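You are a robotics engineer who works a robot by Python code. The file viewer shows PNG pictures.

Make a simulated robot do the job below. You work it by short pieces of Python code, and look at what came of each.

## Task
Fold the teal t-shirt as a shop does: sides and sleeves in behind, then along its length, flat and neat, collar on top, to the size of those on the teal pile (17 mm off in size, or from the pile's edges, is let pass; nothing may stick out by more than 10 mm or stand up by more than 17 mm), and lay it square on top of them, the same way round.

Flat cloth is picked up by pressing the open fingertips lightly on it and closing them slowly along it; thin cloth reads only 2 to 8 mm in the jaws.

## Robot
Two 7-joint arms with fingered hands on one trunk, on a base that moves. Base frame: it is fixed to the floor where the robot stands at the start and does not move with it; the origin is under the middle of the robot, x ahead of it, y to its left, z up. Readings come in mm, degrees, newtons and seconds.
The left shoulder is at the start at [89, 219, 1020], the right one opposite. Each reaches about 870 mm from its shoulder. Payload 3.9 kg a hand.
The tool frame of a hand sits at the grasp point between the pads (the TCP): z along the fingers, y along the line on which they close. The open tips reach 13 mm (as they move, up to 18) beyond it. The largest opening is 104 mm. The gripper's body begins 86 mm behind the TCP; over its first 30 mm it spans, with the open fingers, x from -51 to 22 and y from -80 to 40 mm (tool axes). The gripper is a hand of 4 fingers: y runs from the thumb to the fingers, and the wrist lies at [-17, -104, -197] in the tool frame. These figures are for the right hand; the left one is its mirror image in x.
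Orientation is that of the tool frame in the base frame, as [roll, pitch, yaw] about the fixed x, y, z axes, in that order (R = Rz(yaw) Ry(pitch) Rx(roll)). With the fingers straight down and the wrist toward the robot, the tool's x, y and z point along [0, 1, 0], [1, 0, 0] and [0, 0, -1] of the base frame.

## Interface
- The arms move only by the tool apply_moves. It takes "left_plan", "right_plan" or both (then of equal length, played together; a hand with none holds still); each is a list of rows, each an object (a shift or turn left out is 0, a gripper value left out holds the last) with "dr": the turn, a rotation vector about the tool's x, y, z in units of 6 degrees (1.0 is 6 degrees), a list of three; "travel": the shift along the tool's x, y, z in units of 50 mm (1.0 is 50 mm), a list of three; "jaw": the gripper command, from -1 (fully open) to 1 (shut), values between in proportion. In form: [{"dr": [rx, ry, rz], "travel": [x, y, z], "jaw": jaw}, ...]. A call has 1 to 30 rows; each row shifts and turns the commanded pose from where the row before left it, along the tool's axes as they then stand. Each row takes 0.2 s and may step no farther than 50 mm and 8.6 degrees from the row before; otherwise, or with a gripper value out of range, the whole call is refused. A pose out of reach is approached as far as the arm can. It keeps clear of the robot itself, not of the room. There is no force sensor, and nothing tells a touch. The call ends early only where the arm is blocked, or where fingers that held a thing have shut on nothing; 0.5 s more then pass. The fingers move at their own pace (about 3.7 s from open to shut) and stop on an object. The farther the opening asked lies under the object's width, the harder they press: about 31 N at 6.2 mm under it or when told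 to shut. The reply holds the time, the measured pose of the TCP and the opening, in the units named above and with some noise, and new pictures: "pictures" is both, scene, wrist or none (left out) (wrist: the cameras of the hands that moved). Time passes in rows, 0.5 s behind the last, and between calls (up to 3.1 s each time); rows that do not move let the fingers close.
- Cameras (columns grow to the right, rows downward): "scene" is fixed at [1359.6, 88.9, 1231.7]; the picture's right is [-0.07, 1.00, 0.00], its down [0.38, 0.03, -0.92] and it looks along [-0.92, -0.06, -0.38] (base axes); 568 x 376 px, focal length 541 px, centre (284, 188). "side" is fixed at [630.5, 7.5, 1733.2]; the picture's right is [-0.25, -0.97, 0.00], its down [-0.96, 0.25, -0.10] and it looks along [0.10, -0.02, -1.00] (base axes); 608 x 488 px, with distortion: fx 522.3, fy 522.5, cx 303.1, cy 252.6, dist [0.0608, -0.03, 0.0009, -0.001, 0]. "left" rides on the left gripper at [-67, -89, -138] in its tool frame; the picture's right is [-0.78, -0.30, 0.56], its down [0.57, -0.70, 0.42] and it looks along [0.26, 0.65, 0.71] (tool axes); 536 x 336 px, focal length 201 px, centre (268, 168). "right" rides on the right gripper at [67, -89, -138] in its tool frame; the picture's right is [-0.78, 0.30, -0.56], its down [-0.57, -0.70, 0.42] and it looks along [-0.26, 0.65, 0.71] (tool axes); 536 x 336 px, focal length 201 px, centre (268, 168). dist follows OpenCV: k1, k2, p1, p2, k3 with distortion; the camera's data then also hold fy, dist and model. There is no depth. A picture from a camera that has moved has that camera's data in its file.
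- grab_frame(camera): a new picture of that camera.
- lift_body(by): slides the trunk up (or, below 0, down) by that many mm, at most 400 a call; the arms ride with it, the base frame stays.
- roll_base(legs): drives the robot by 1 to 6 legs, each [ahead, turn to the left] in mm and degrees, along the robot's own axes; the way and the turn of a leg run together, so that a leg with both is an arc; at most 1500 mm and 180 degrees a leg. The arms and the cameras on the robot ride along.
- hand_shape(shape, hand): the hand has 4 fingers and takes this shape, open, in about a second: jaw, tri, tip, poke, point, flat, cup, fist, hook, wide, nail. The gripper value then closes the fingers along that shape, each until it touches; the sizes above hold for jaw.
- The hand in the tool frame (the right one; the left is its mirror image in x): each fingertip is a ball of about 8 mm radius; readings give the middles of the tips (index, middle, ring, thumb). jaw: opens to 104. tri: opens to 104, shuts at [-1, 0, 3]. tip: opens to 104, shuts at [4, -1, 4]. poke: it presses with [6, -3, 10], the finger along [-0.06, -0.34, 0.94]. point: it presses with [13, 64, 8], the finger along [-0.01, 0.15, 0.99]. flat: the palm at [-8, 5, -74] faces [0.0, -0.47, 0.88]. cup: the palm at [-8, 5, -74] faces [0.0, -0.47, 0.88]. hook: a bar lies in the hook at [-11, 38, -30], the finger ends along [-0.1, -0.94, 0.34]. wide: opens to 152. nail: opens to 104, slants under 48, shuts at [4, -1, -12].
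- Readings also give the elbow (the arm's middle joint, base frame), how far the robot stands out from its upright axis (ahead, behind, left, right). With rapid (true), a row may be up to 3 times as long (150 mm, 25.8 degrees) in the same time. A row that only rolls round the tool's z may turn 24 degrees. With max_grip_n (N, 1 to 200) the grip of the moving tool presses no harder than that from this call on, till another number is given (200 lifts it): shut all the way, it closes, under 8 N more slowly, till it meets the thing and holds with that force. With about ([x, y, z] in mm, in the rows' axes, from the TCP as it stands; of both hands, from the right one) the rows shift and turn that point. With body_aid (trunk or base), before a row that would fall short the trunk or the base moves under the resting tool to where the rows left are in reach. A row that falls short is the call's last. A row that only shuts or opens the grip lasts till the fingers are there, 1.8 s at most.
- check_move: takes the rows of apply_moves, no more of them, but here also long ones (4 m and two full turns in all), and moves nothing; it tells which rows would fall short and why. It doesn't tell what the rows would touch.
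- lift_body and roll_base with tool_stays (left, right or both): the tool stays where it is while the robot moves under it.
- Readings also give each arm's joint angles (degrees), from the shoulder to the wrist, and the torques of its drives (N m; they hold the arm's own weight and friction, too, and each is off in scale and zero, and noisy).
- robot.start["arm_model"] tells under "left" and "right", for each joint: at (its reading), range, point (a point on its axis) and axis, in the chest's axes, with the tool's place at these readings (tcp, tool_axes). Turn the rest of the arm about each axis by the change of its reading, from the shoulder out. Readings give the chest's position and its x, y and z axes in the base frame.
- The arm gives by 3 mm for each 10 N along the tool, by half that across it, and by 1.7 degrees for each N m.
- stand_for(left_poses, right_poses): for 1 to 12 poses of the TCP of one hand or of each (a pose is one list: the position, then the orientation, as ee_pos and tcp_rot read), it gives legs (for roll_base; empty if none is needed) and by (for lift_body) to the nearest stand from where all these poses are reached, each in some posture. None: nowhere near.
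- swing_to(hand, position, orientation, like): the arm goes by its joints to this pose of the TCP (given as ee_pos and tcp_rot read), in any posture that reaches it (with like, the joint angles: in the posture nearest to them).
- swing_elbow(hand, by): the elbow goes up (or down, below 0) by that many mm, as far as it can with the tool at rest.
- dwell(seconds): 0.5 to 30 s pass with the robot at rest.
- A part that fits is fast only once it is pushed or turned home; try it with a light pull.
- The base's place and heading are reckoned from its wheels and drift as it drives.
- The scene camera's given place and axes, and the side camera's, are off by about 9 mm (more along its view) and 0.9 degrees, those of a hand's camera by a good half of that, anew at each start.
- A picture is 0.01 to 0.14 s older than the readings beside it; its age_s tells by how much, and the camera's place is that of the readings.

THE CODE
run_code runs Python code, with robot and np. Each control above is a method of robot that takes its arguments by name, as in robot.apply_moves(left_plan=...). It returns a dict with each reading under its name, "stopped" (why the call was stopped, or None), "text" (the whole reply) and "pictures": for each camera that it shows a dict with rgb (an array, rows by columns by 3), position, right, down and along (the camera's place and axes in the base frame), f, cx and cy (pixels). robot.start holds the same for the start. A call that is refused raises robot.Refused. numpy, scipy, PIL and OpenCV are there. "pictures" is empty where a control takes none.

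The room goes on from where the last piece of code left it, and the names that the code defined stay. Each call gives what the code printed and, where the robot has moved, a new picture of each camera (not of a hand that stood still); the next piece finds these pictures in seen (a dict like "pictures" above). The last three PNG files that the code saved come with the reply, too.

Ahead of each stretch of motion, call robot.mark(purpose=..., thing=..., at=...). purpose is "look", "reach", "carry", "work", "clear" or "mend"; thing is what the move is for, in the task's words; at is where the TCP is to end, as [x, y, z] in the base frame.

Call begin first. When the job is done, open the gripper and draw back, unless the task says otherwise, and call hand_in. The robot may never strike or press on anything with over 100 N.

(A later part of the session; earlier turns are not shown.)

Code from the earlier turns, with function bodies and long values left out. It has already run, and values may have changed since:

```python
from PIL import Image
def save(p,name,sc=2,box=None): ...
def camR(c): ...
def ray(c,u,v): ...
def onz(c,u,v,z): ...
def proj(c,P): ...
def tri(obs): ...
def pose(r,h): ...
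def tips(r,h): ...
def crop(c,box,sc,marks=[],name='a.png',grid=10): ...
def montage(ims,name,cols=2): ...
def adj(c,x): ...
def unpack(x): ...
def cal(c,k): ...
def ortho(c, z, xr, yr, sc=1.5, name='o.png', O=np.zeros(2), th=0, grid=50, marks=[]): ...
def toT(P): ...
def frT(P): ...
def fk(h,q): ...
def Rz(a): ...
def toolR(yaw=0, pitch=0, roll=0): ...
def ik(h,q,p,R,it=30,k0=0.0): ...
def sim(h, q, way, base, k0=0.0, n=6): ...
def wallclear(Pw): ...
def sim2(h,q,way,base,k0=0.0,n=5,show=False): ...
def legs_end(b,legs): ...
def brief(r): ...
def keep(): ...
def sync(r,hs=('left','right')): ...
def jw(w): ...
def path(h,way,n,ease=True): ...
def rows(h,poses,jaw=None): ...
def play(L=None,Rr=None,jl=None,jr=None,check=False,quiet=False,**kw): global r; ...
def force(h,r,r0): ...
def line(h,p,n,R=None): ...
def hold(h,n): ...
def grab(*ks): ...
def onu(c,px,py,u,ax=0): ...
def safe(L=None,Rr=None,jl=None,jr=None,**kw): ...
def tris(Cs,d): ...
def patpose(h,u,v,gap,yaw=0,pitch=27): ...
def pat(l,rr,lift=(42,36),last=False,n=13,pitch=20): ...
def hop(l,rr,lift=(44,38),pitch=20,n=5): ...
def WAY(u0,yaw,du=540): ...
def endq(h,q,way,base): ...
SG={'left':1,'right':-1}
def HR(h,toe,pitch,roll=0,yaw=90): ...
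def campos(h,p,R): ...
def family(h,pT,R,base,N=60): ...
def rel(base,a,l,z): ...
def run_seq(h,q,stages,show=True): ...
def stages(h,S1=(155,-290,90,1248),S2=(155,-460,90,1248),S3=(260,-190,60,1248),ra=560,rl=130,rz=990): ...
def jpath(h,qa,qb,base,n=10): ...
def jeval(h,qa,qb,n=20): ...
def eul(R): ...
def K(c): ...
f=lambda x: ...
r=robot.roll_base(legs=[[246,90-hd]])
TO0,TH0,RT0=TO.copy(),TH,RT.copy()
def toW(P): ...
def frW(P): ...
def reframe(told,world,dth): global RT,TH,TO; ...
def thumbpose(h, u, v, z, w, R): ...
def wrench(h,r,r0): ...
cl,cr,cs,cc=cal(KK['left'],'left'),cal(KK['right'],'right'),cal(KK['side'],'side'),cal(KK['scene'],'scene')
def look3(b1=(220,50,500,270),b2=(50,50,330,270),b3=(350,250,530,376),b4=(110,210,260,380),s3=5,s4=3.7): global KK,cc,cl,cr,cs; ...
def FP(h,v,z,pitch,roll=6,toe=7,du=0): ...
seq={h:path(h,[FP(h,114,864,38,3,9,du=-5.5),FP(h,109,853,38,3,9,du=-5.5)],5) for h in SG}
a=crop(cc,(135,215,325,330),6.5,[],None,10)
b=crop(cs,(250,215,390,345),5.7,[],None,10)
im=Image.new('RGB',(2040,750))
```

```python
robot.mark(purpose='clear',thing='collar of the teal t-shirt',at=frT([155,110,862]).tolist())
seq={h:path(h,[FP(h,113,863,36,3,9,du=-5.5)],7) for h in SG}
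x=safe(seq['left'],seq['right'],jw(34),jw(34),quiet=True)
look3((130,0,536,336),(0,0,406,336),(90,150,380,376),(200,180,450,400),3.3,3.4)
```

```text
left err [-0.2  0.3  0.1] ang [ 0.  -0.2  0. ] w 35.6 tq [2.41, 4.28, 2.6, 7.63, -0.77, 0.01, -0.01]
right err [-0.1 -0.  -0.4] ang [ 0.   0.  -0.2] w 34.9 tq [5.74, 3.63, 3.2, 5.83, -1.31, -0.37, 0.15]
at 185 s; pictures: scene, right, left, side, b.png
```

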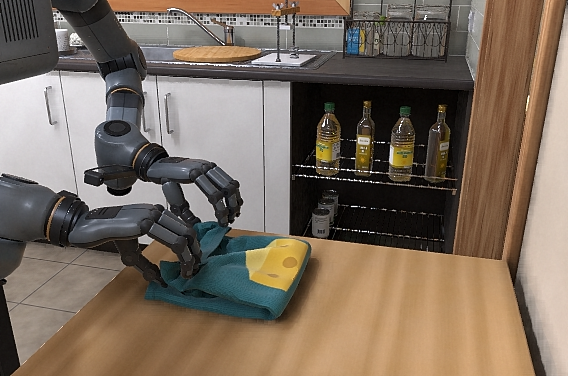

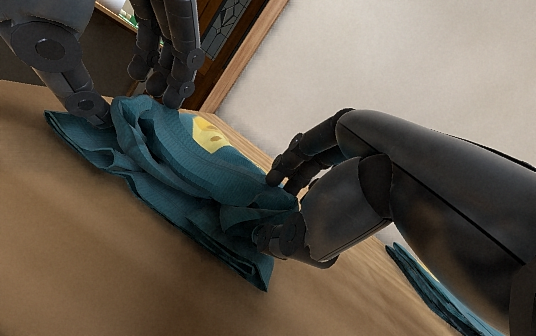

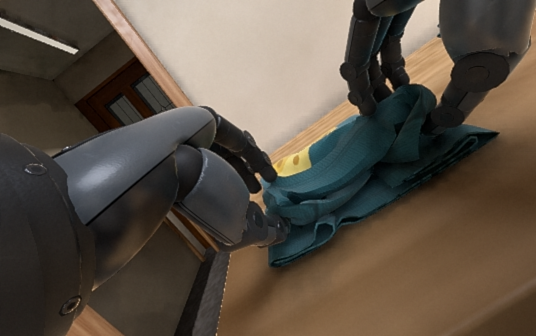

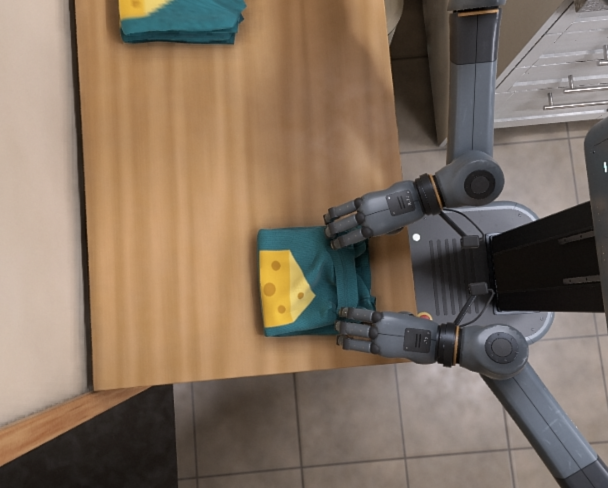

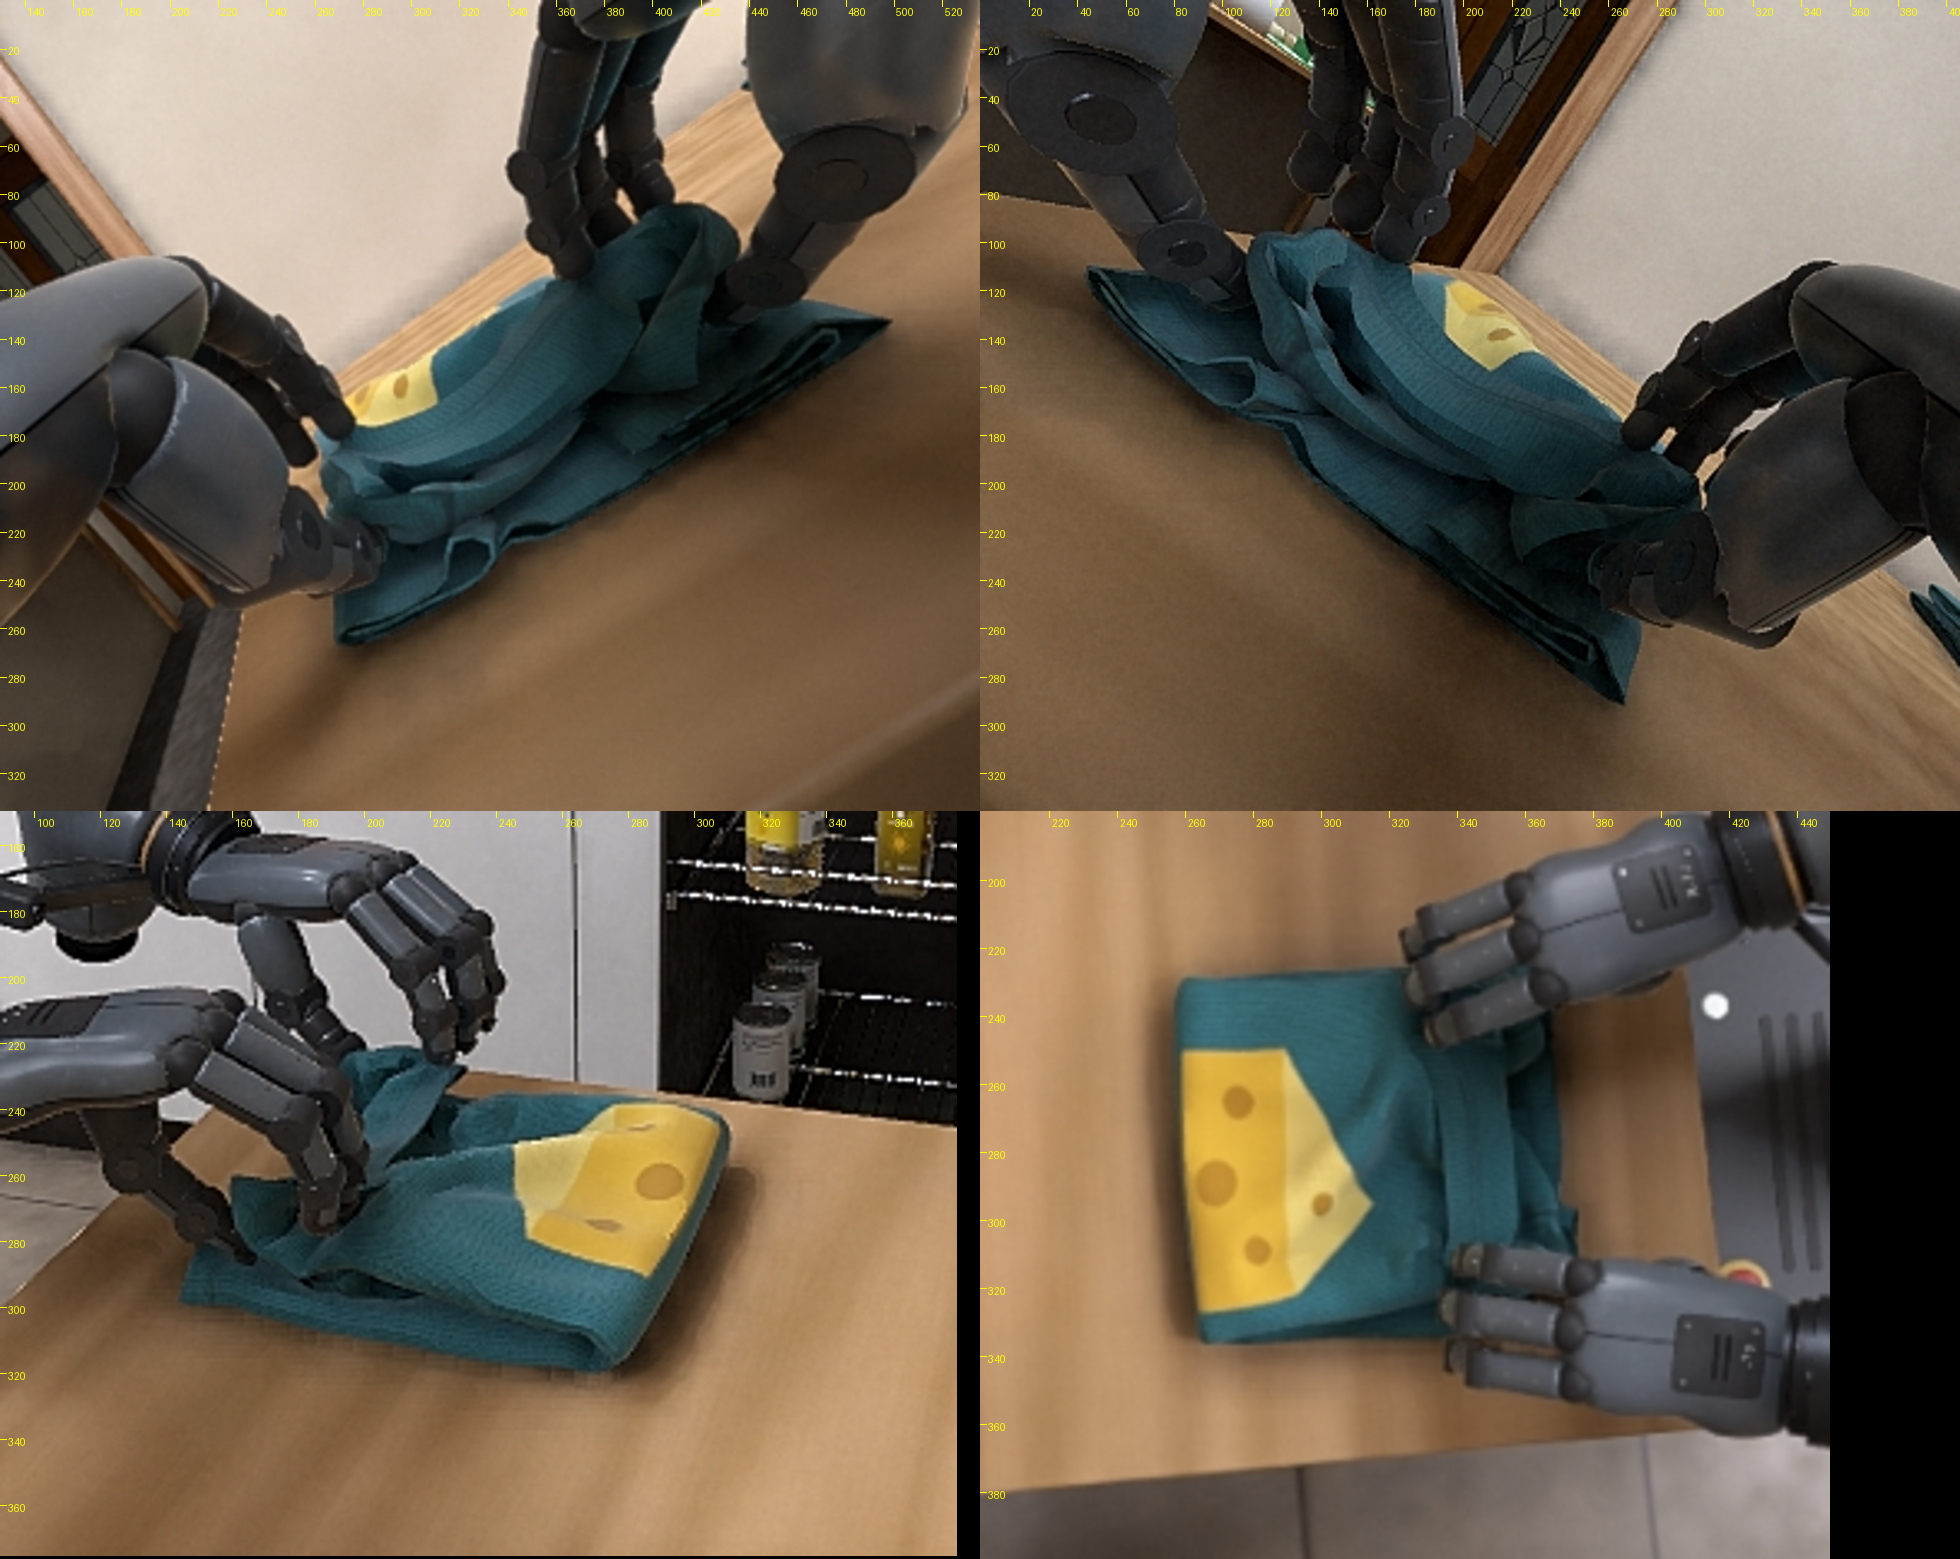

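```python
robot.mark(purpose='work',thing='smooth the collar of the teal t-shirt',at=frT([155,131,872]).tolist())
seq={h:path(h,[FP(h,122,876,28,4,9,du=-5.5),FP(h,130,876,14,5,9,du=-5.5)],10) for h in SG}
x=safe(seq['left'],seq['right'],jw(84),jw(84),quiet=True)
for h in SG: print(toT(tips(r,h)))
look3((130,0,536,336),(0,0,406,336),(90,150,380,376),(200,180,450,400),3.3,3.4)
```

```text
left err [-0.8 -0.   0.5] ang [-0.1 -0.1 -0.1] w 83.2 tq [5.47, 3.6, 3.85, 6.79, -1.28, 0.43, 0.04]
right err [-0.  -0.4 -0.3] ang [-0.   0.2 -0. ] w 83.5 tq [7.53, 3.81, 4.29, 5.24, -1.52, 0.04, 0.13]
[[ 98.8 177.1 885.6]
 [ 76.3 179.4 883.9]
 [ 53.5 182.5 884.6]
 [ 72.1  81.6 861.4]]
[[202.  176.5 884.6]
 [223.9 179.9 883.3]
 [247.  184.1 885.5]
 [228.1  82.3 860.5]]
at 187 s; pictures: scene, right, left, side, b.png
```

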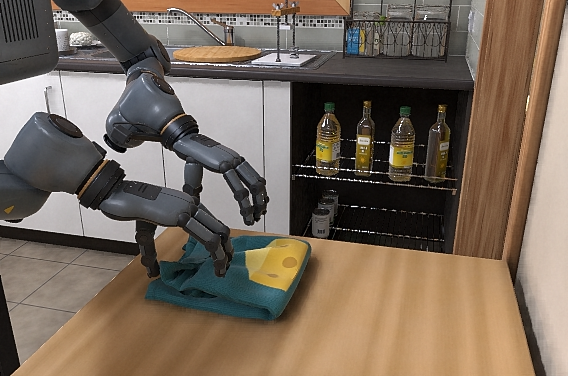

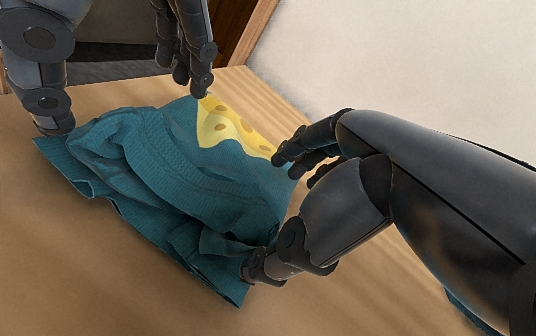

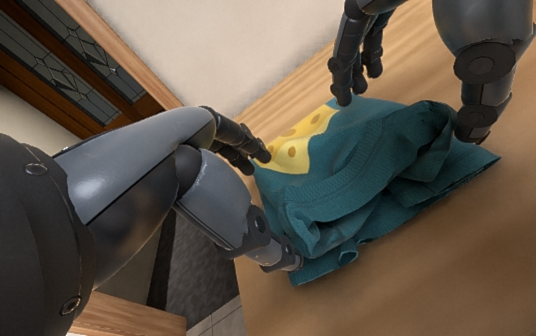

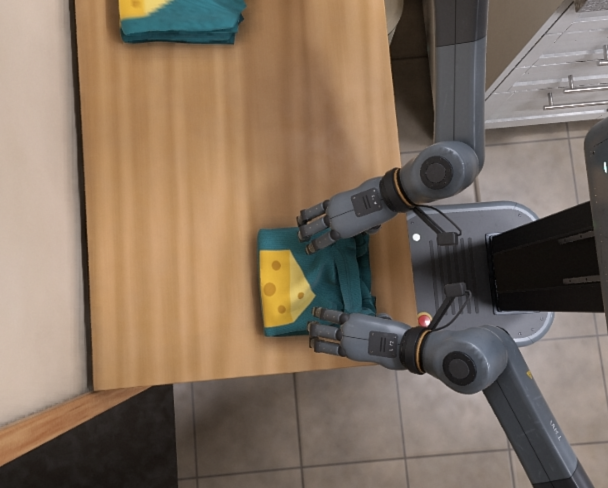

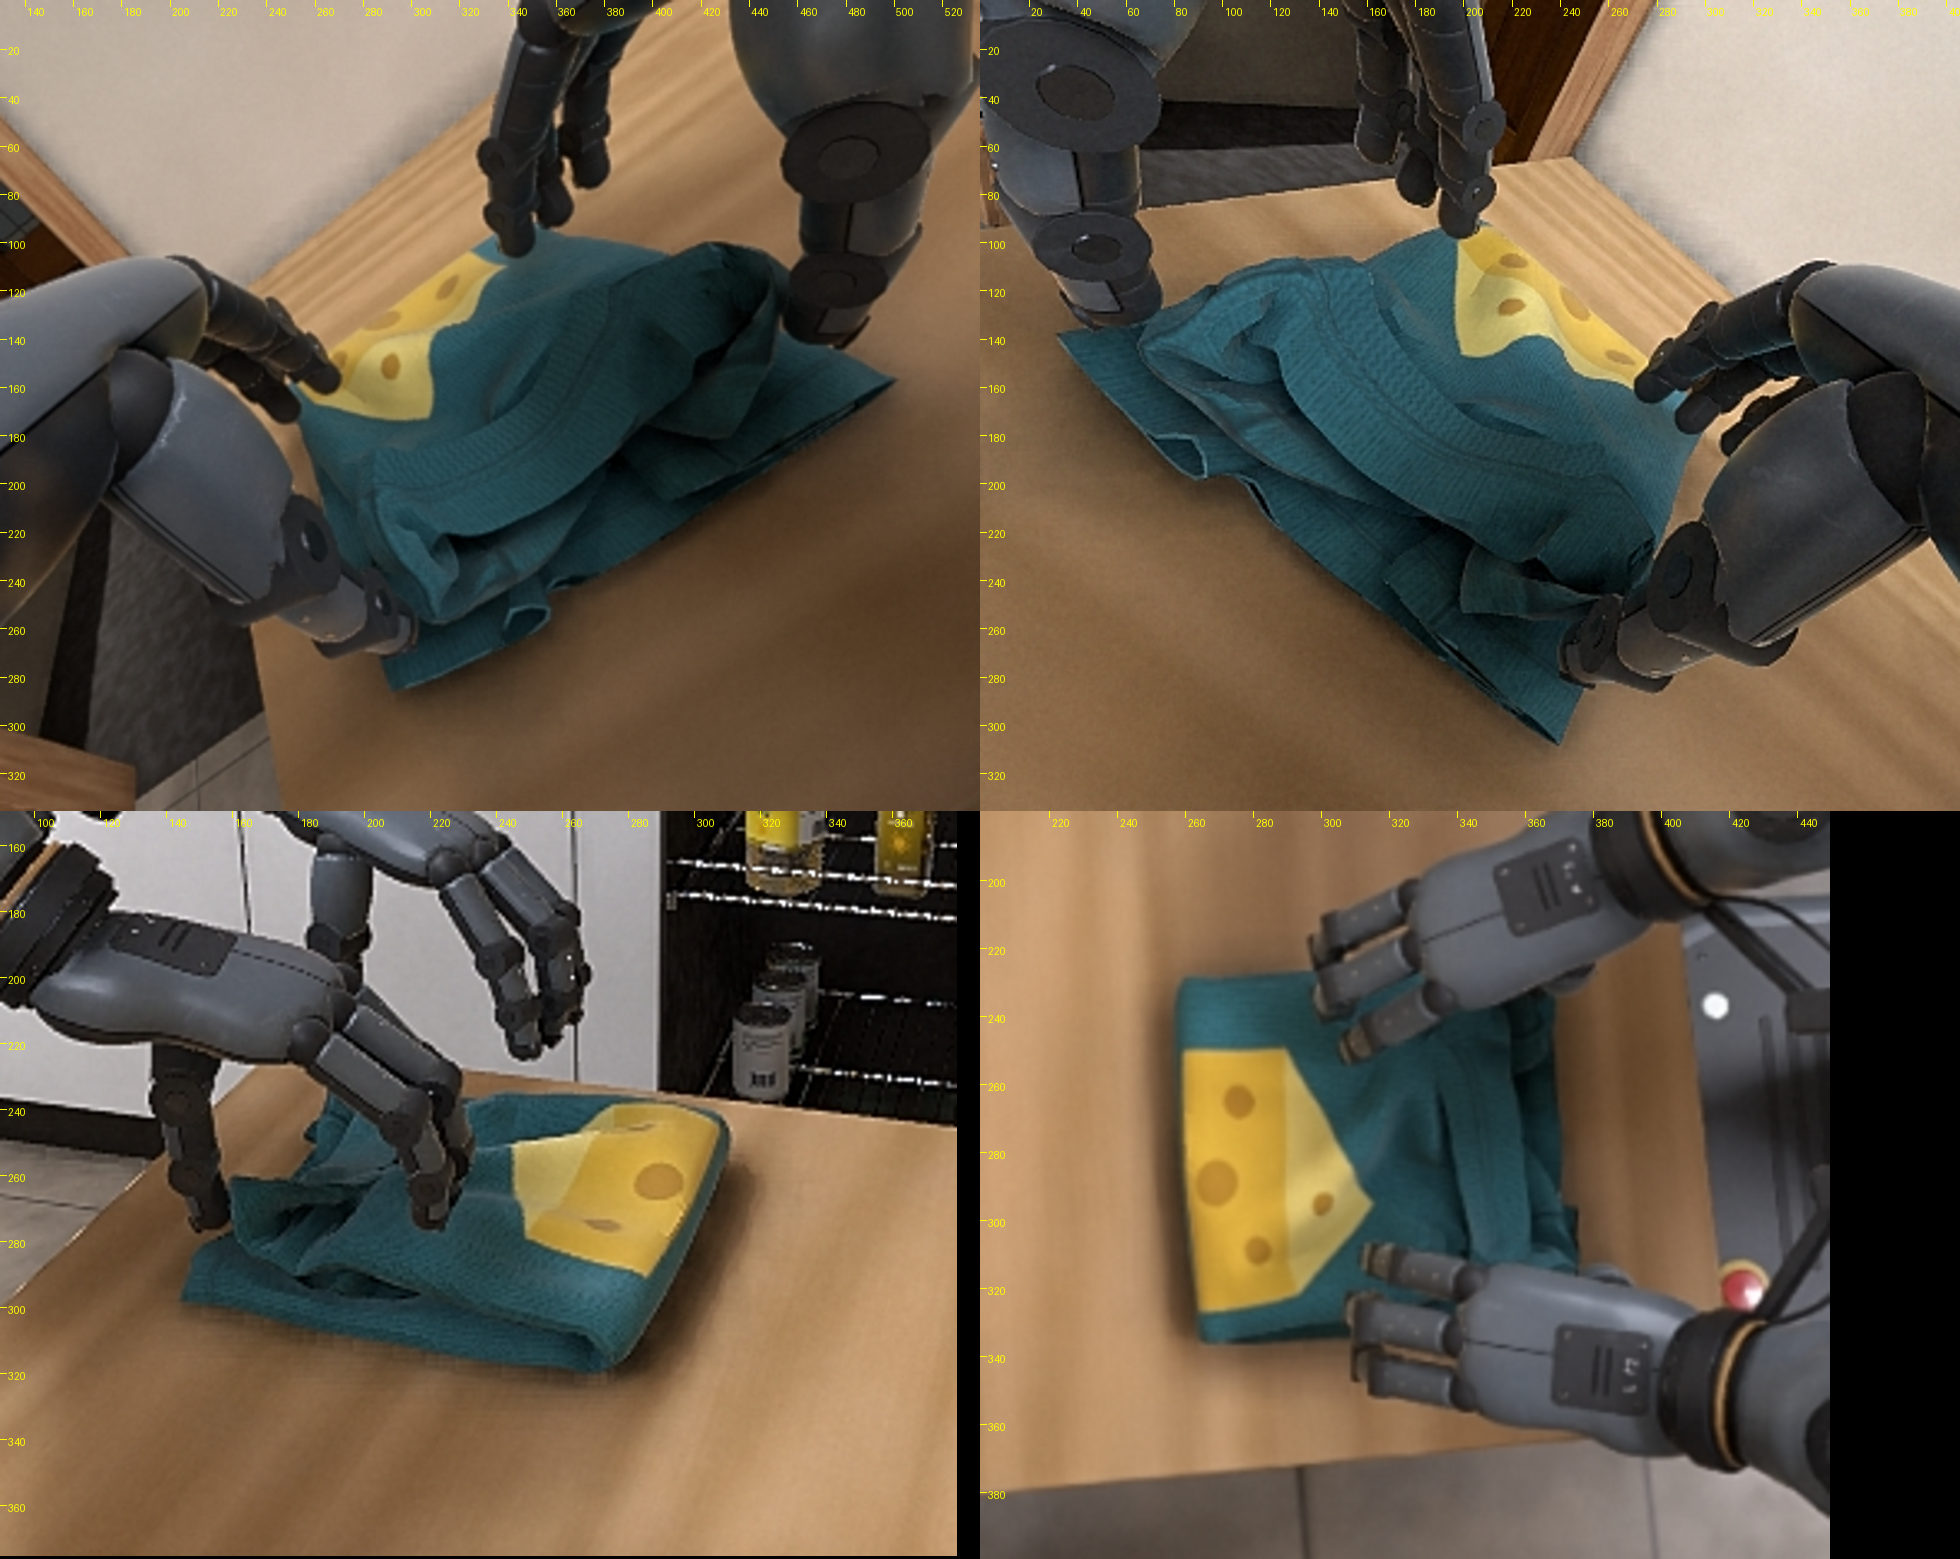

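```python
def bright(c,g=1.8):
    d=dict(c); d['rgb']=(255*np.clip((c['rgb']/255.*g),0,1)**0.8).astype('u1'); return d
a=crop(bright(cl),(240,85,510,295),5.5,[],'a.png',10); b=crop(bright(cr),(25,85,310,315),5.5,[],'b.png',10)
c_=crop(bright(cc,1.3),(135,215,325,330),7,[],'c.png',10)
```

```text
at 187 s; pictures: a.png, b.png, c.png
```

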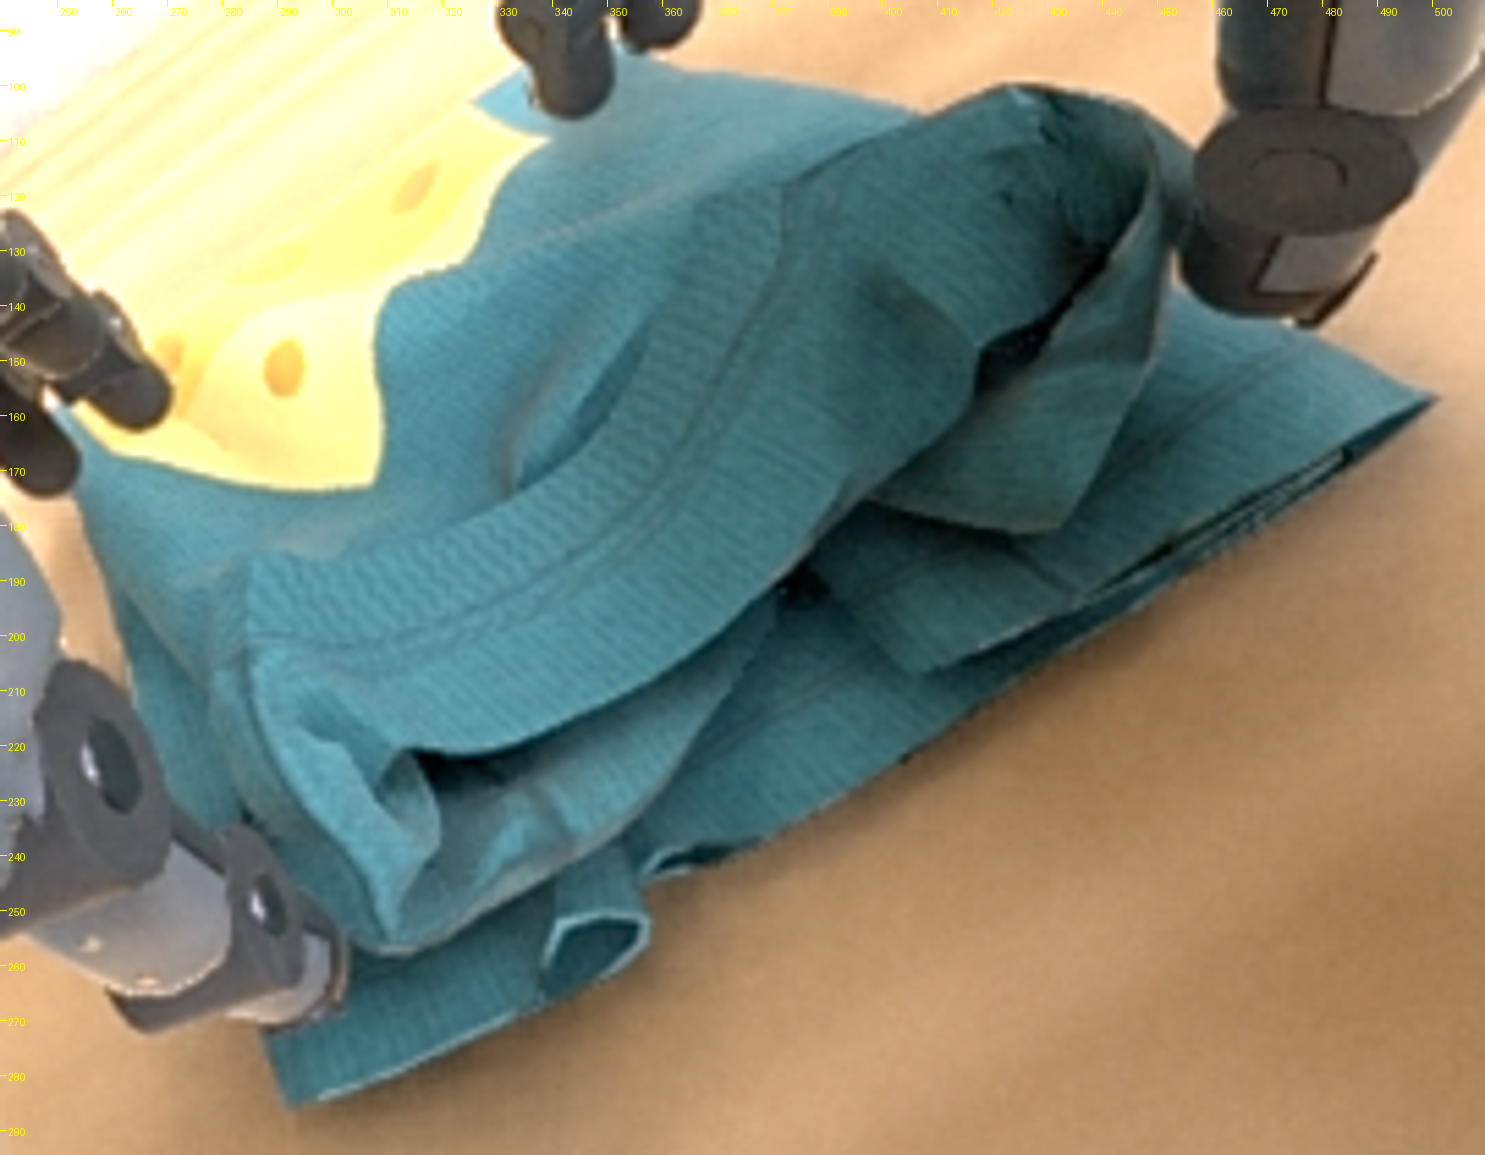

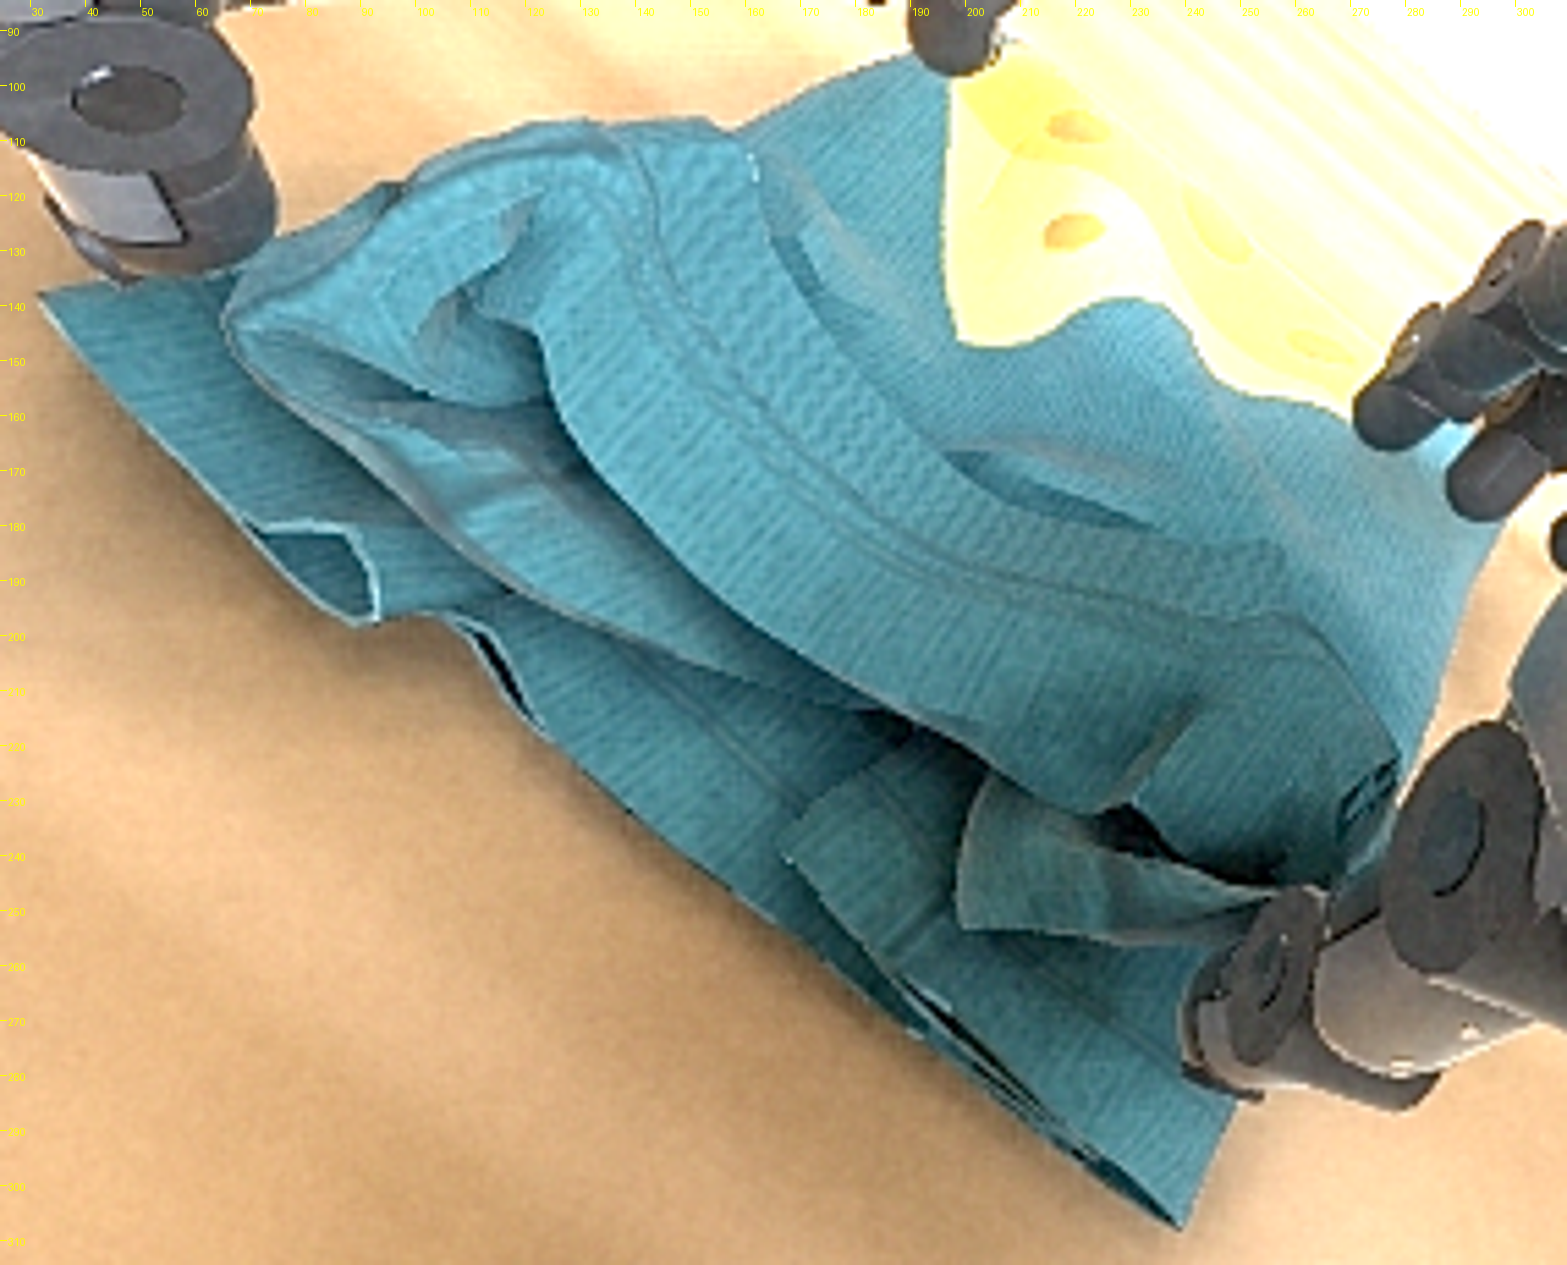

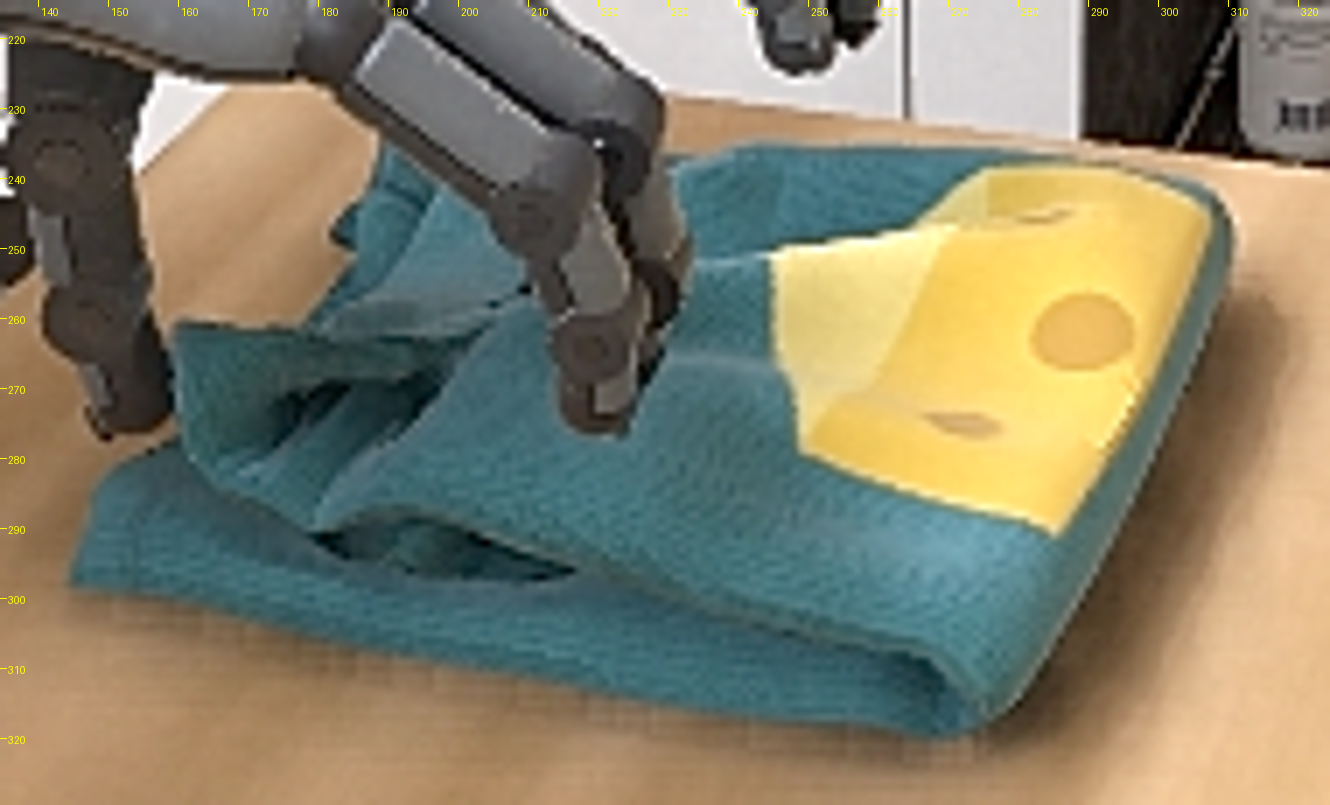

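```python
for n,(p,q) in {'L neck':((285,184.5),(153,106)),'R neck':((367,120),(258,183)),'L seam':((284.5,201),(137,110)),'R seam':((381,118),(260,197)),'L corner':((310,254),(66,142)),'R corner':((423,100),(279,222)),'hemL':((292,286),(31,138)),'hemR':((501,157),(239,308)),'tip':((307,173),(199,146.5)),'hole':((291,151),(219.5,126.5)),'crownL':((314,221),(121,144)),'crownR':((417,153),(224,231)),'sleeve':((431,181),(199,253)),'frontcollar':((332,173),(197,167))}.items():
    P,e=tri([(cl,*p),(cr,*q)]); print(n,toT(P),np.abs(e).max())
```

```text
L neck [102.3 122.1 885.1] 1.3
R neck [200.2 150.  864.8] 1.8
L seam [ 93.1 119.3 874.1] 1.9
R seam [209.4 142.6 860.9] 0.8
L corner [ 87.4  76.7 858.3] 2.5
R corner [230.2 118.9 872.1] 2.1
hemL [ 56.8  78.9 832.8] 2.9
hemR [248.3  76.6 812.7] 1.2
tip [126.6 179.8 829.9] 1.2
hole [128.3 206.8 850.8] 0.9
crownL [103.   98.7 857.6] 2.8
crownR [199.6  98.5 849.5] 1.9
sleeve [195.1  84.8 828.7] 1.5
frontcollar [145.1 145.9 838.4] 0.9
at 187 s; pictures: none, as the robot has not moved
```

```python
def fingpose(h,u,v,z,w,R):
    return (np.array([u,v,z])-R@np.array([11*SG[h],w/2+8,3.5]),R)
FU={'left':87.,'right':213.}
prof=[(168,862,-2),(160,852,-6),(138,853,-6),(120,866,-4),(100,873,-2),(80,867,0),(63,853,2),(50,843,3)]
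way={h:[fingpose(h,FU[h]+SG[h]*0,v,z,84,HR(h,13,p,6)) for v,z,p in prof] for h in SG}
for a,b in zip(way['left'],way['right']): print(a[0],b[0],np.linalg.norm(campos('left',*a)-campos('right',*b)),'thumb',a[0]+a[1]@[0,-50,3])
ts=[.17,.27,.4,.53,.65,.77,.9,1]
seq={h:path(h,[(*w,t) for w,t in zip(way[h],ts)],20,ease=False) for h in SG}
play(seq['left'],seq['right'],check=True)
```

```text
[ 86.1 117.1 868.4] [213.9 117.1 868.4] 63.81504294175653 thumb [ 75.1  68.2 867.1]
[ 86.2 109.6 861.8] [213.8 109.6 861.8] 58.84677056259797 thumb [ 75.3  60.8 864.1]
[ 86.2  87.6 862.8] [213.8  87.6 862.8] 58.84677056259797 thumb [ 75.3  38.8 865.1]
[ 86.2  69.3 874.1] [213.8  69.3 874.1] 61.36606317885966 thumb [ 75.2  20.5 874.6]
[ 86.1  49.1 879.4] [213.9  49.1 879.4] 63.81504294175653 thumb [ 75.1   0.2 878.1]
[ 86.1  28.9 871.6] [213.9  28.9 871.6] 66.19072614668399 thumb [ 75.1 -19.9 868.6]
[ 86.   11.8 855.9] [214.   11.8 855.9] 68.49021838960272 thumb [ 75.1 -36.9 851.2]
[ 86.   -1.3 845. ] [214.   -1.3 845. ] 69.61051368729221 thumb [ 75.1 -49.8 839.4]
max step {'left_plan': (9, np.float64(4.9)), 'right_plan': (9, np.float64(4.9))}
every row is in reach
left fingertips at the last pose, as now bent (base frame): [[608.0, -138.0, 845.0], [588.0, -130.0, 843.0], [567.0, -120.0, 845.0], [556.0, -225.0, 840.0]]
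right fingertips at the last pose, as now bent (base frame): [[690.0, -156.0, 845.0], [712.0, -155.0, 842.0], [735.0, -153.0, 844.0], [704.0, -255.0, 839.0]]
at 187 s; pictures: scene, side
```

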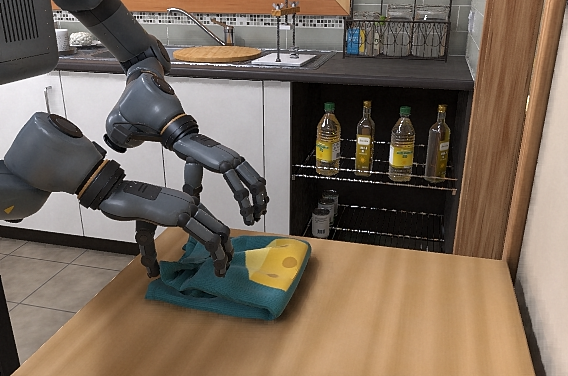

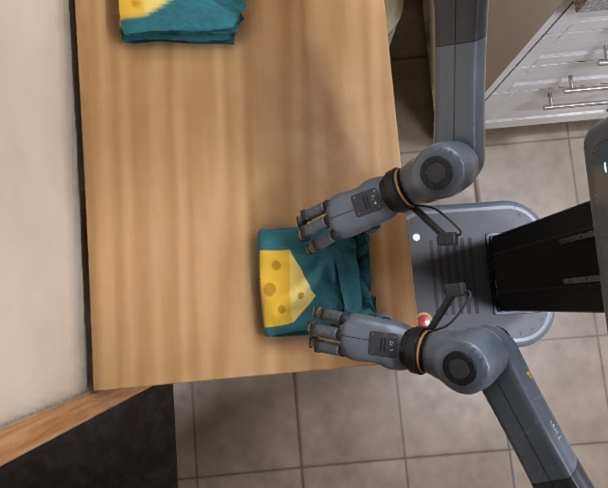

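```python
robot.mark(purpose='work',thing='smooth the collar of the teal t-shirt',at=frT([150,0,845]).tolist())
x=safe(seq['left'][:13],seq['right'][:13],quiet=True)
look3((130,0,536,336),(0,0,406,336),(90,150,380,376),(200,180,450,400),3.3,3.4)
```

```text
left err [-0.4 -0.6  0.5] ang [ 0.1 -0.2  0.1] w 83.2 tq [4.28, 4.35, 3.72, 7.02, -1.17, 0.59, -0.02]
right err [ 0.2 -0.8  0.4] ang [-0.2  0.   0. ] w 83.9 tq [6.41, 3.52, 3.91, 5.34, -1.54, 0.21, 0.12]
at 190 s; pictures: scene, right, left, side, b.png
```

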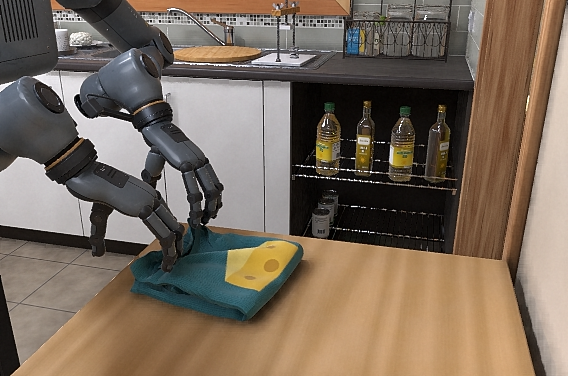

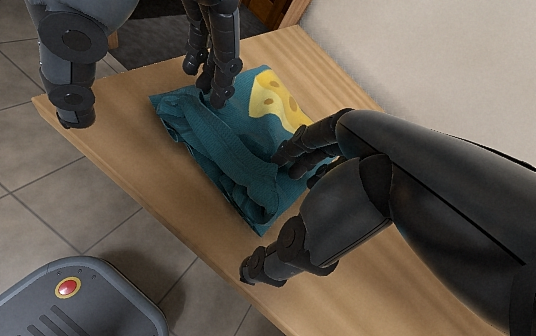

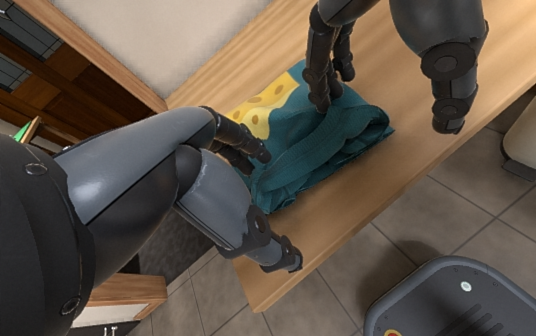

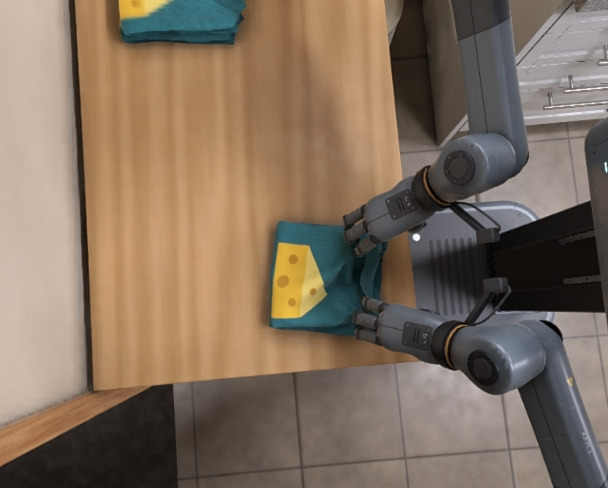

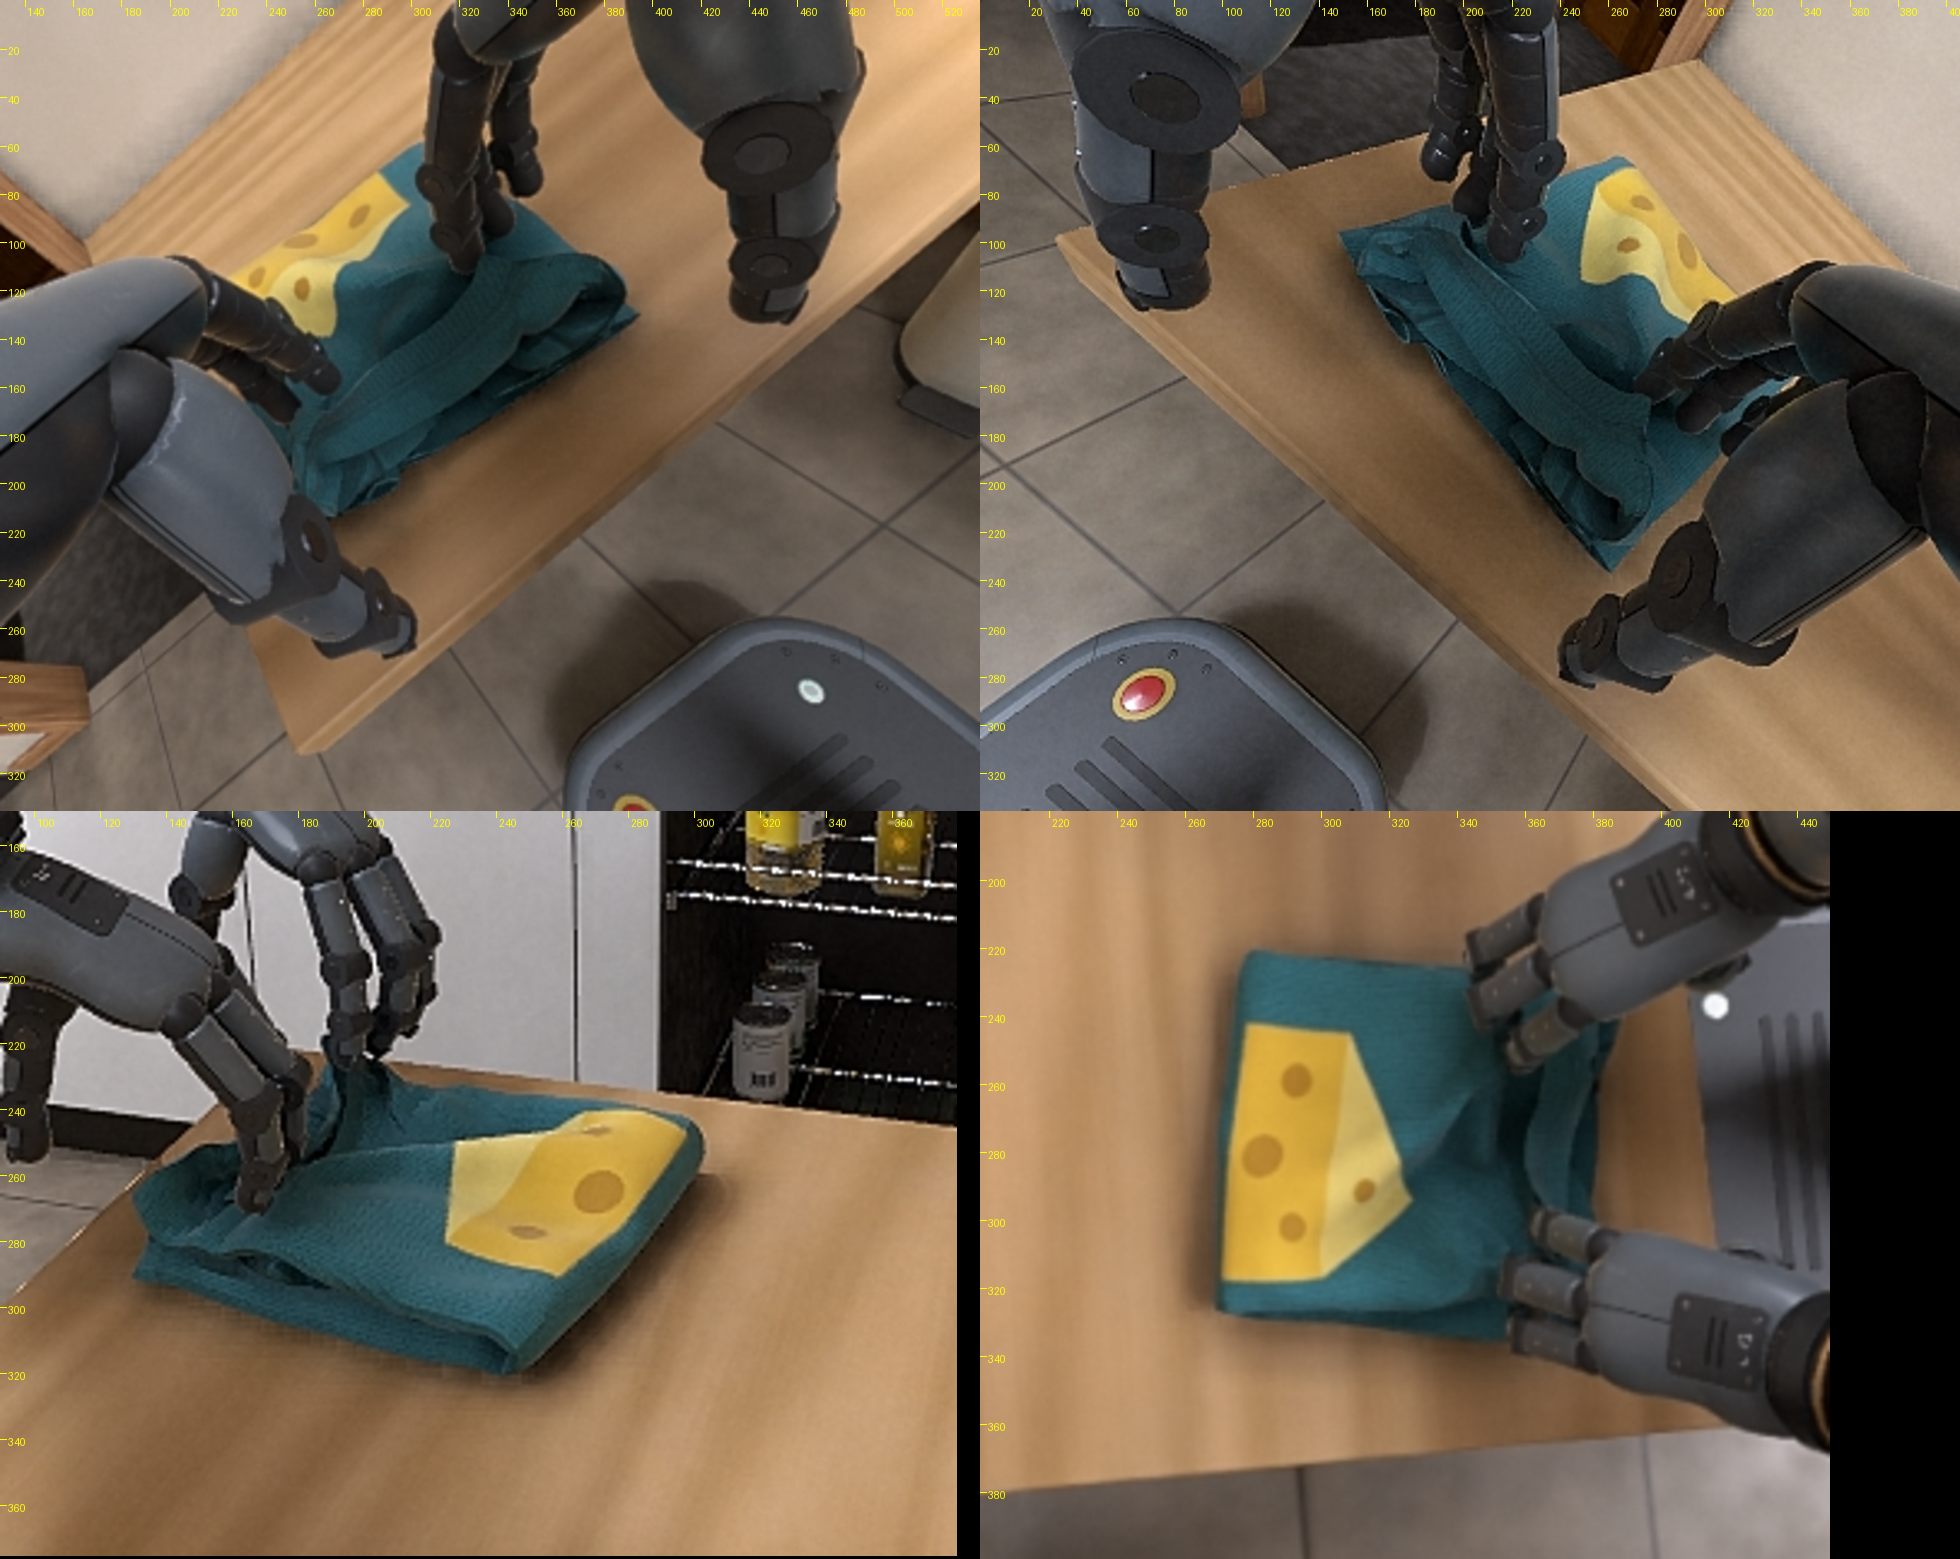

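```python
a=crop(bright(cl),(220,50,410,225),6,[],'a.png',10); b=crop(bright(cr),(135,55,325,245),6,[],'b.png',10)
ortho(bright(cs,1.4),845,(20,290),(0,300),3.5,'c.png',TO0,TH0,20); brief(r)
```

```text
t 190.1 stopped None
left T [ 85.7  48.5 879.9] rot [-177.9, 6.2, 155.7] w 83.2 elbow [-291.1 -177.2 1071. ] q [4.9, 57.4, -63.5, 143.5, -3.7, -71.3, 71.6]
right T [214.1  48.3 879.8] rot [-178.2, -6.0, -178.7] w 83.9 elbow [ 611.   -71.9 1144.9] q [41.8, 62.6, -94.8, 142.4, -0.3, -69.9, 95.9]
base T [ 157. -295.] 88.75 chest [589.5, -479.0, 1246.6]
at 190 s; pictures: a.png, b.png, c.png
```

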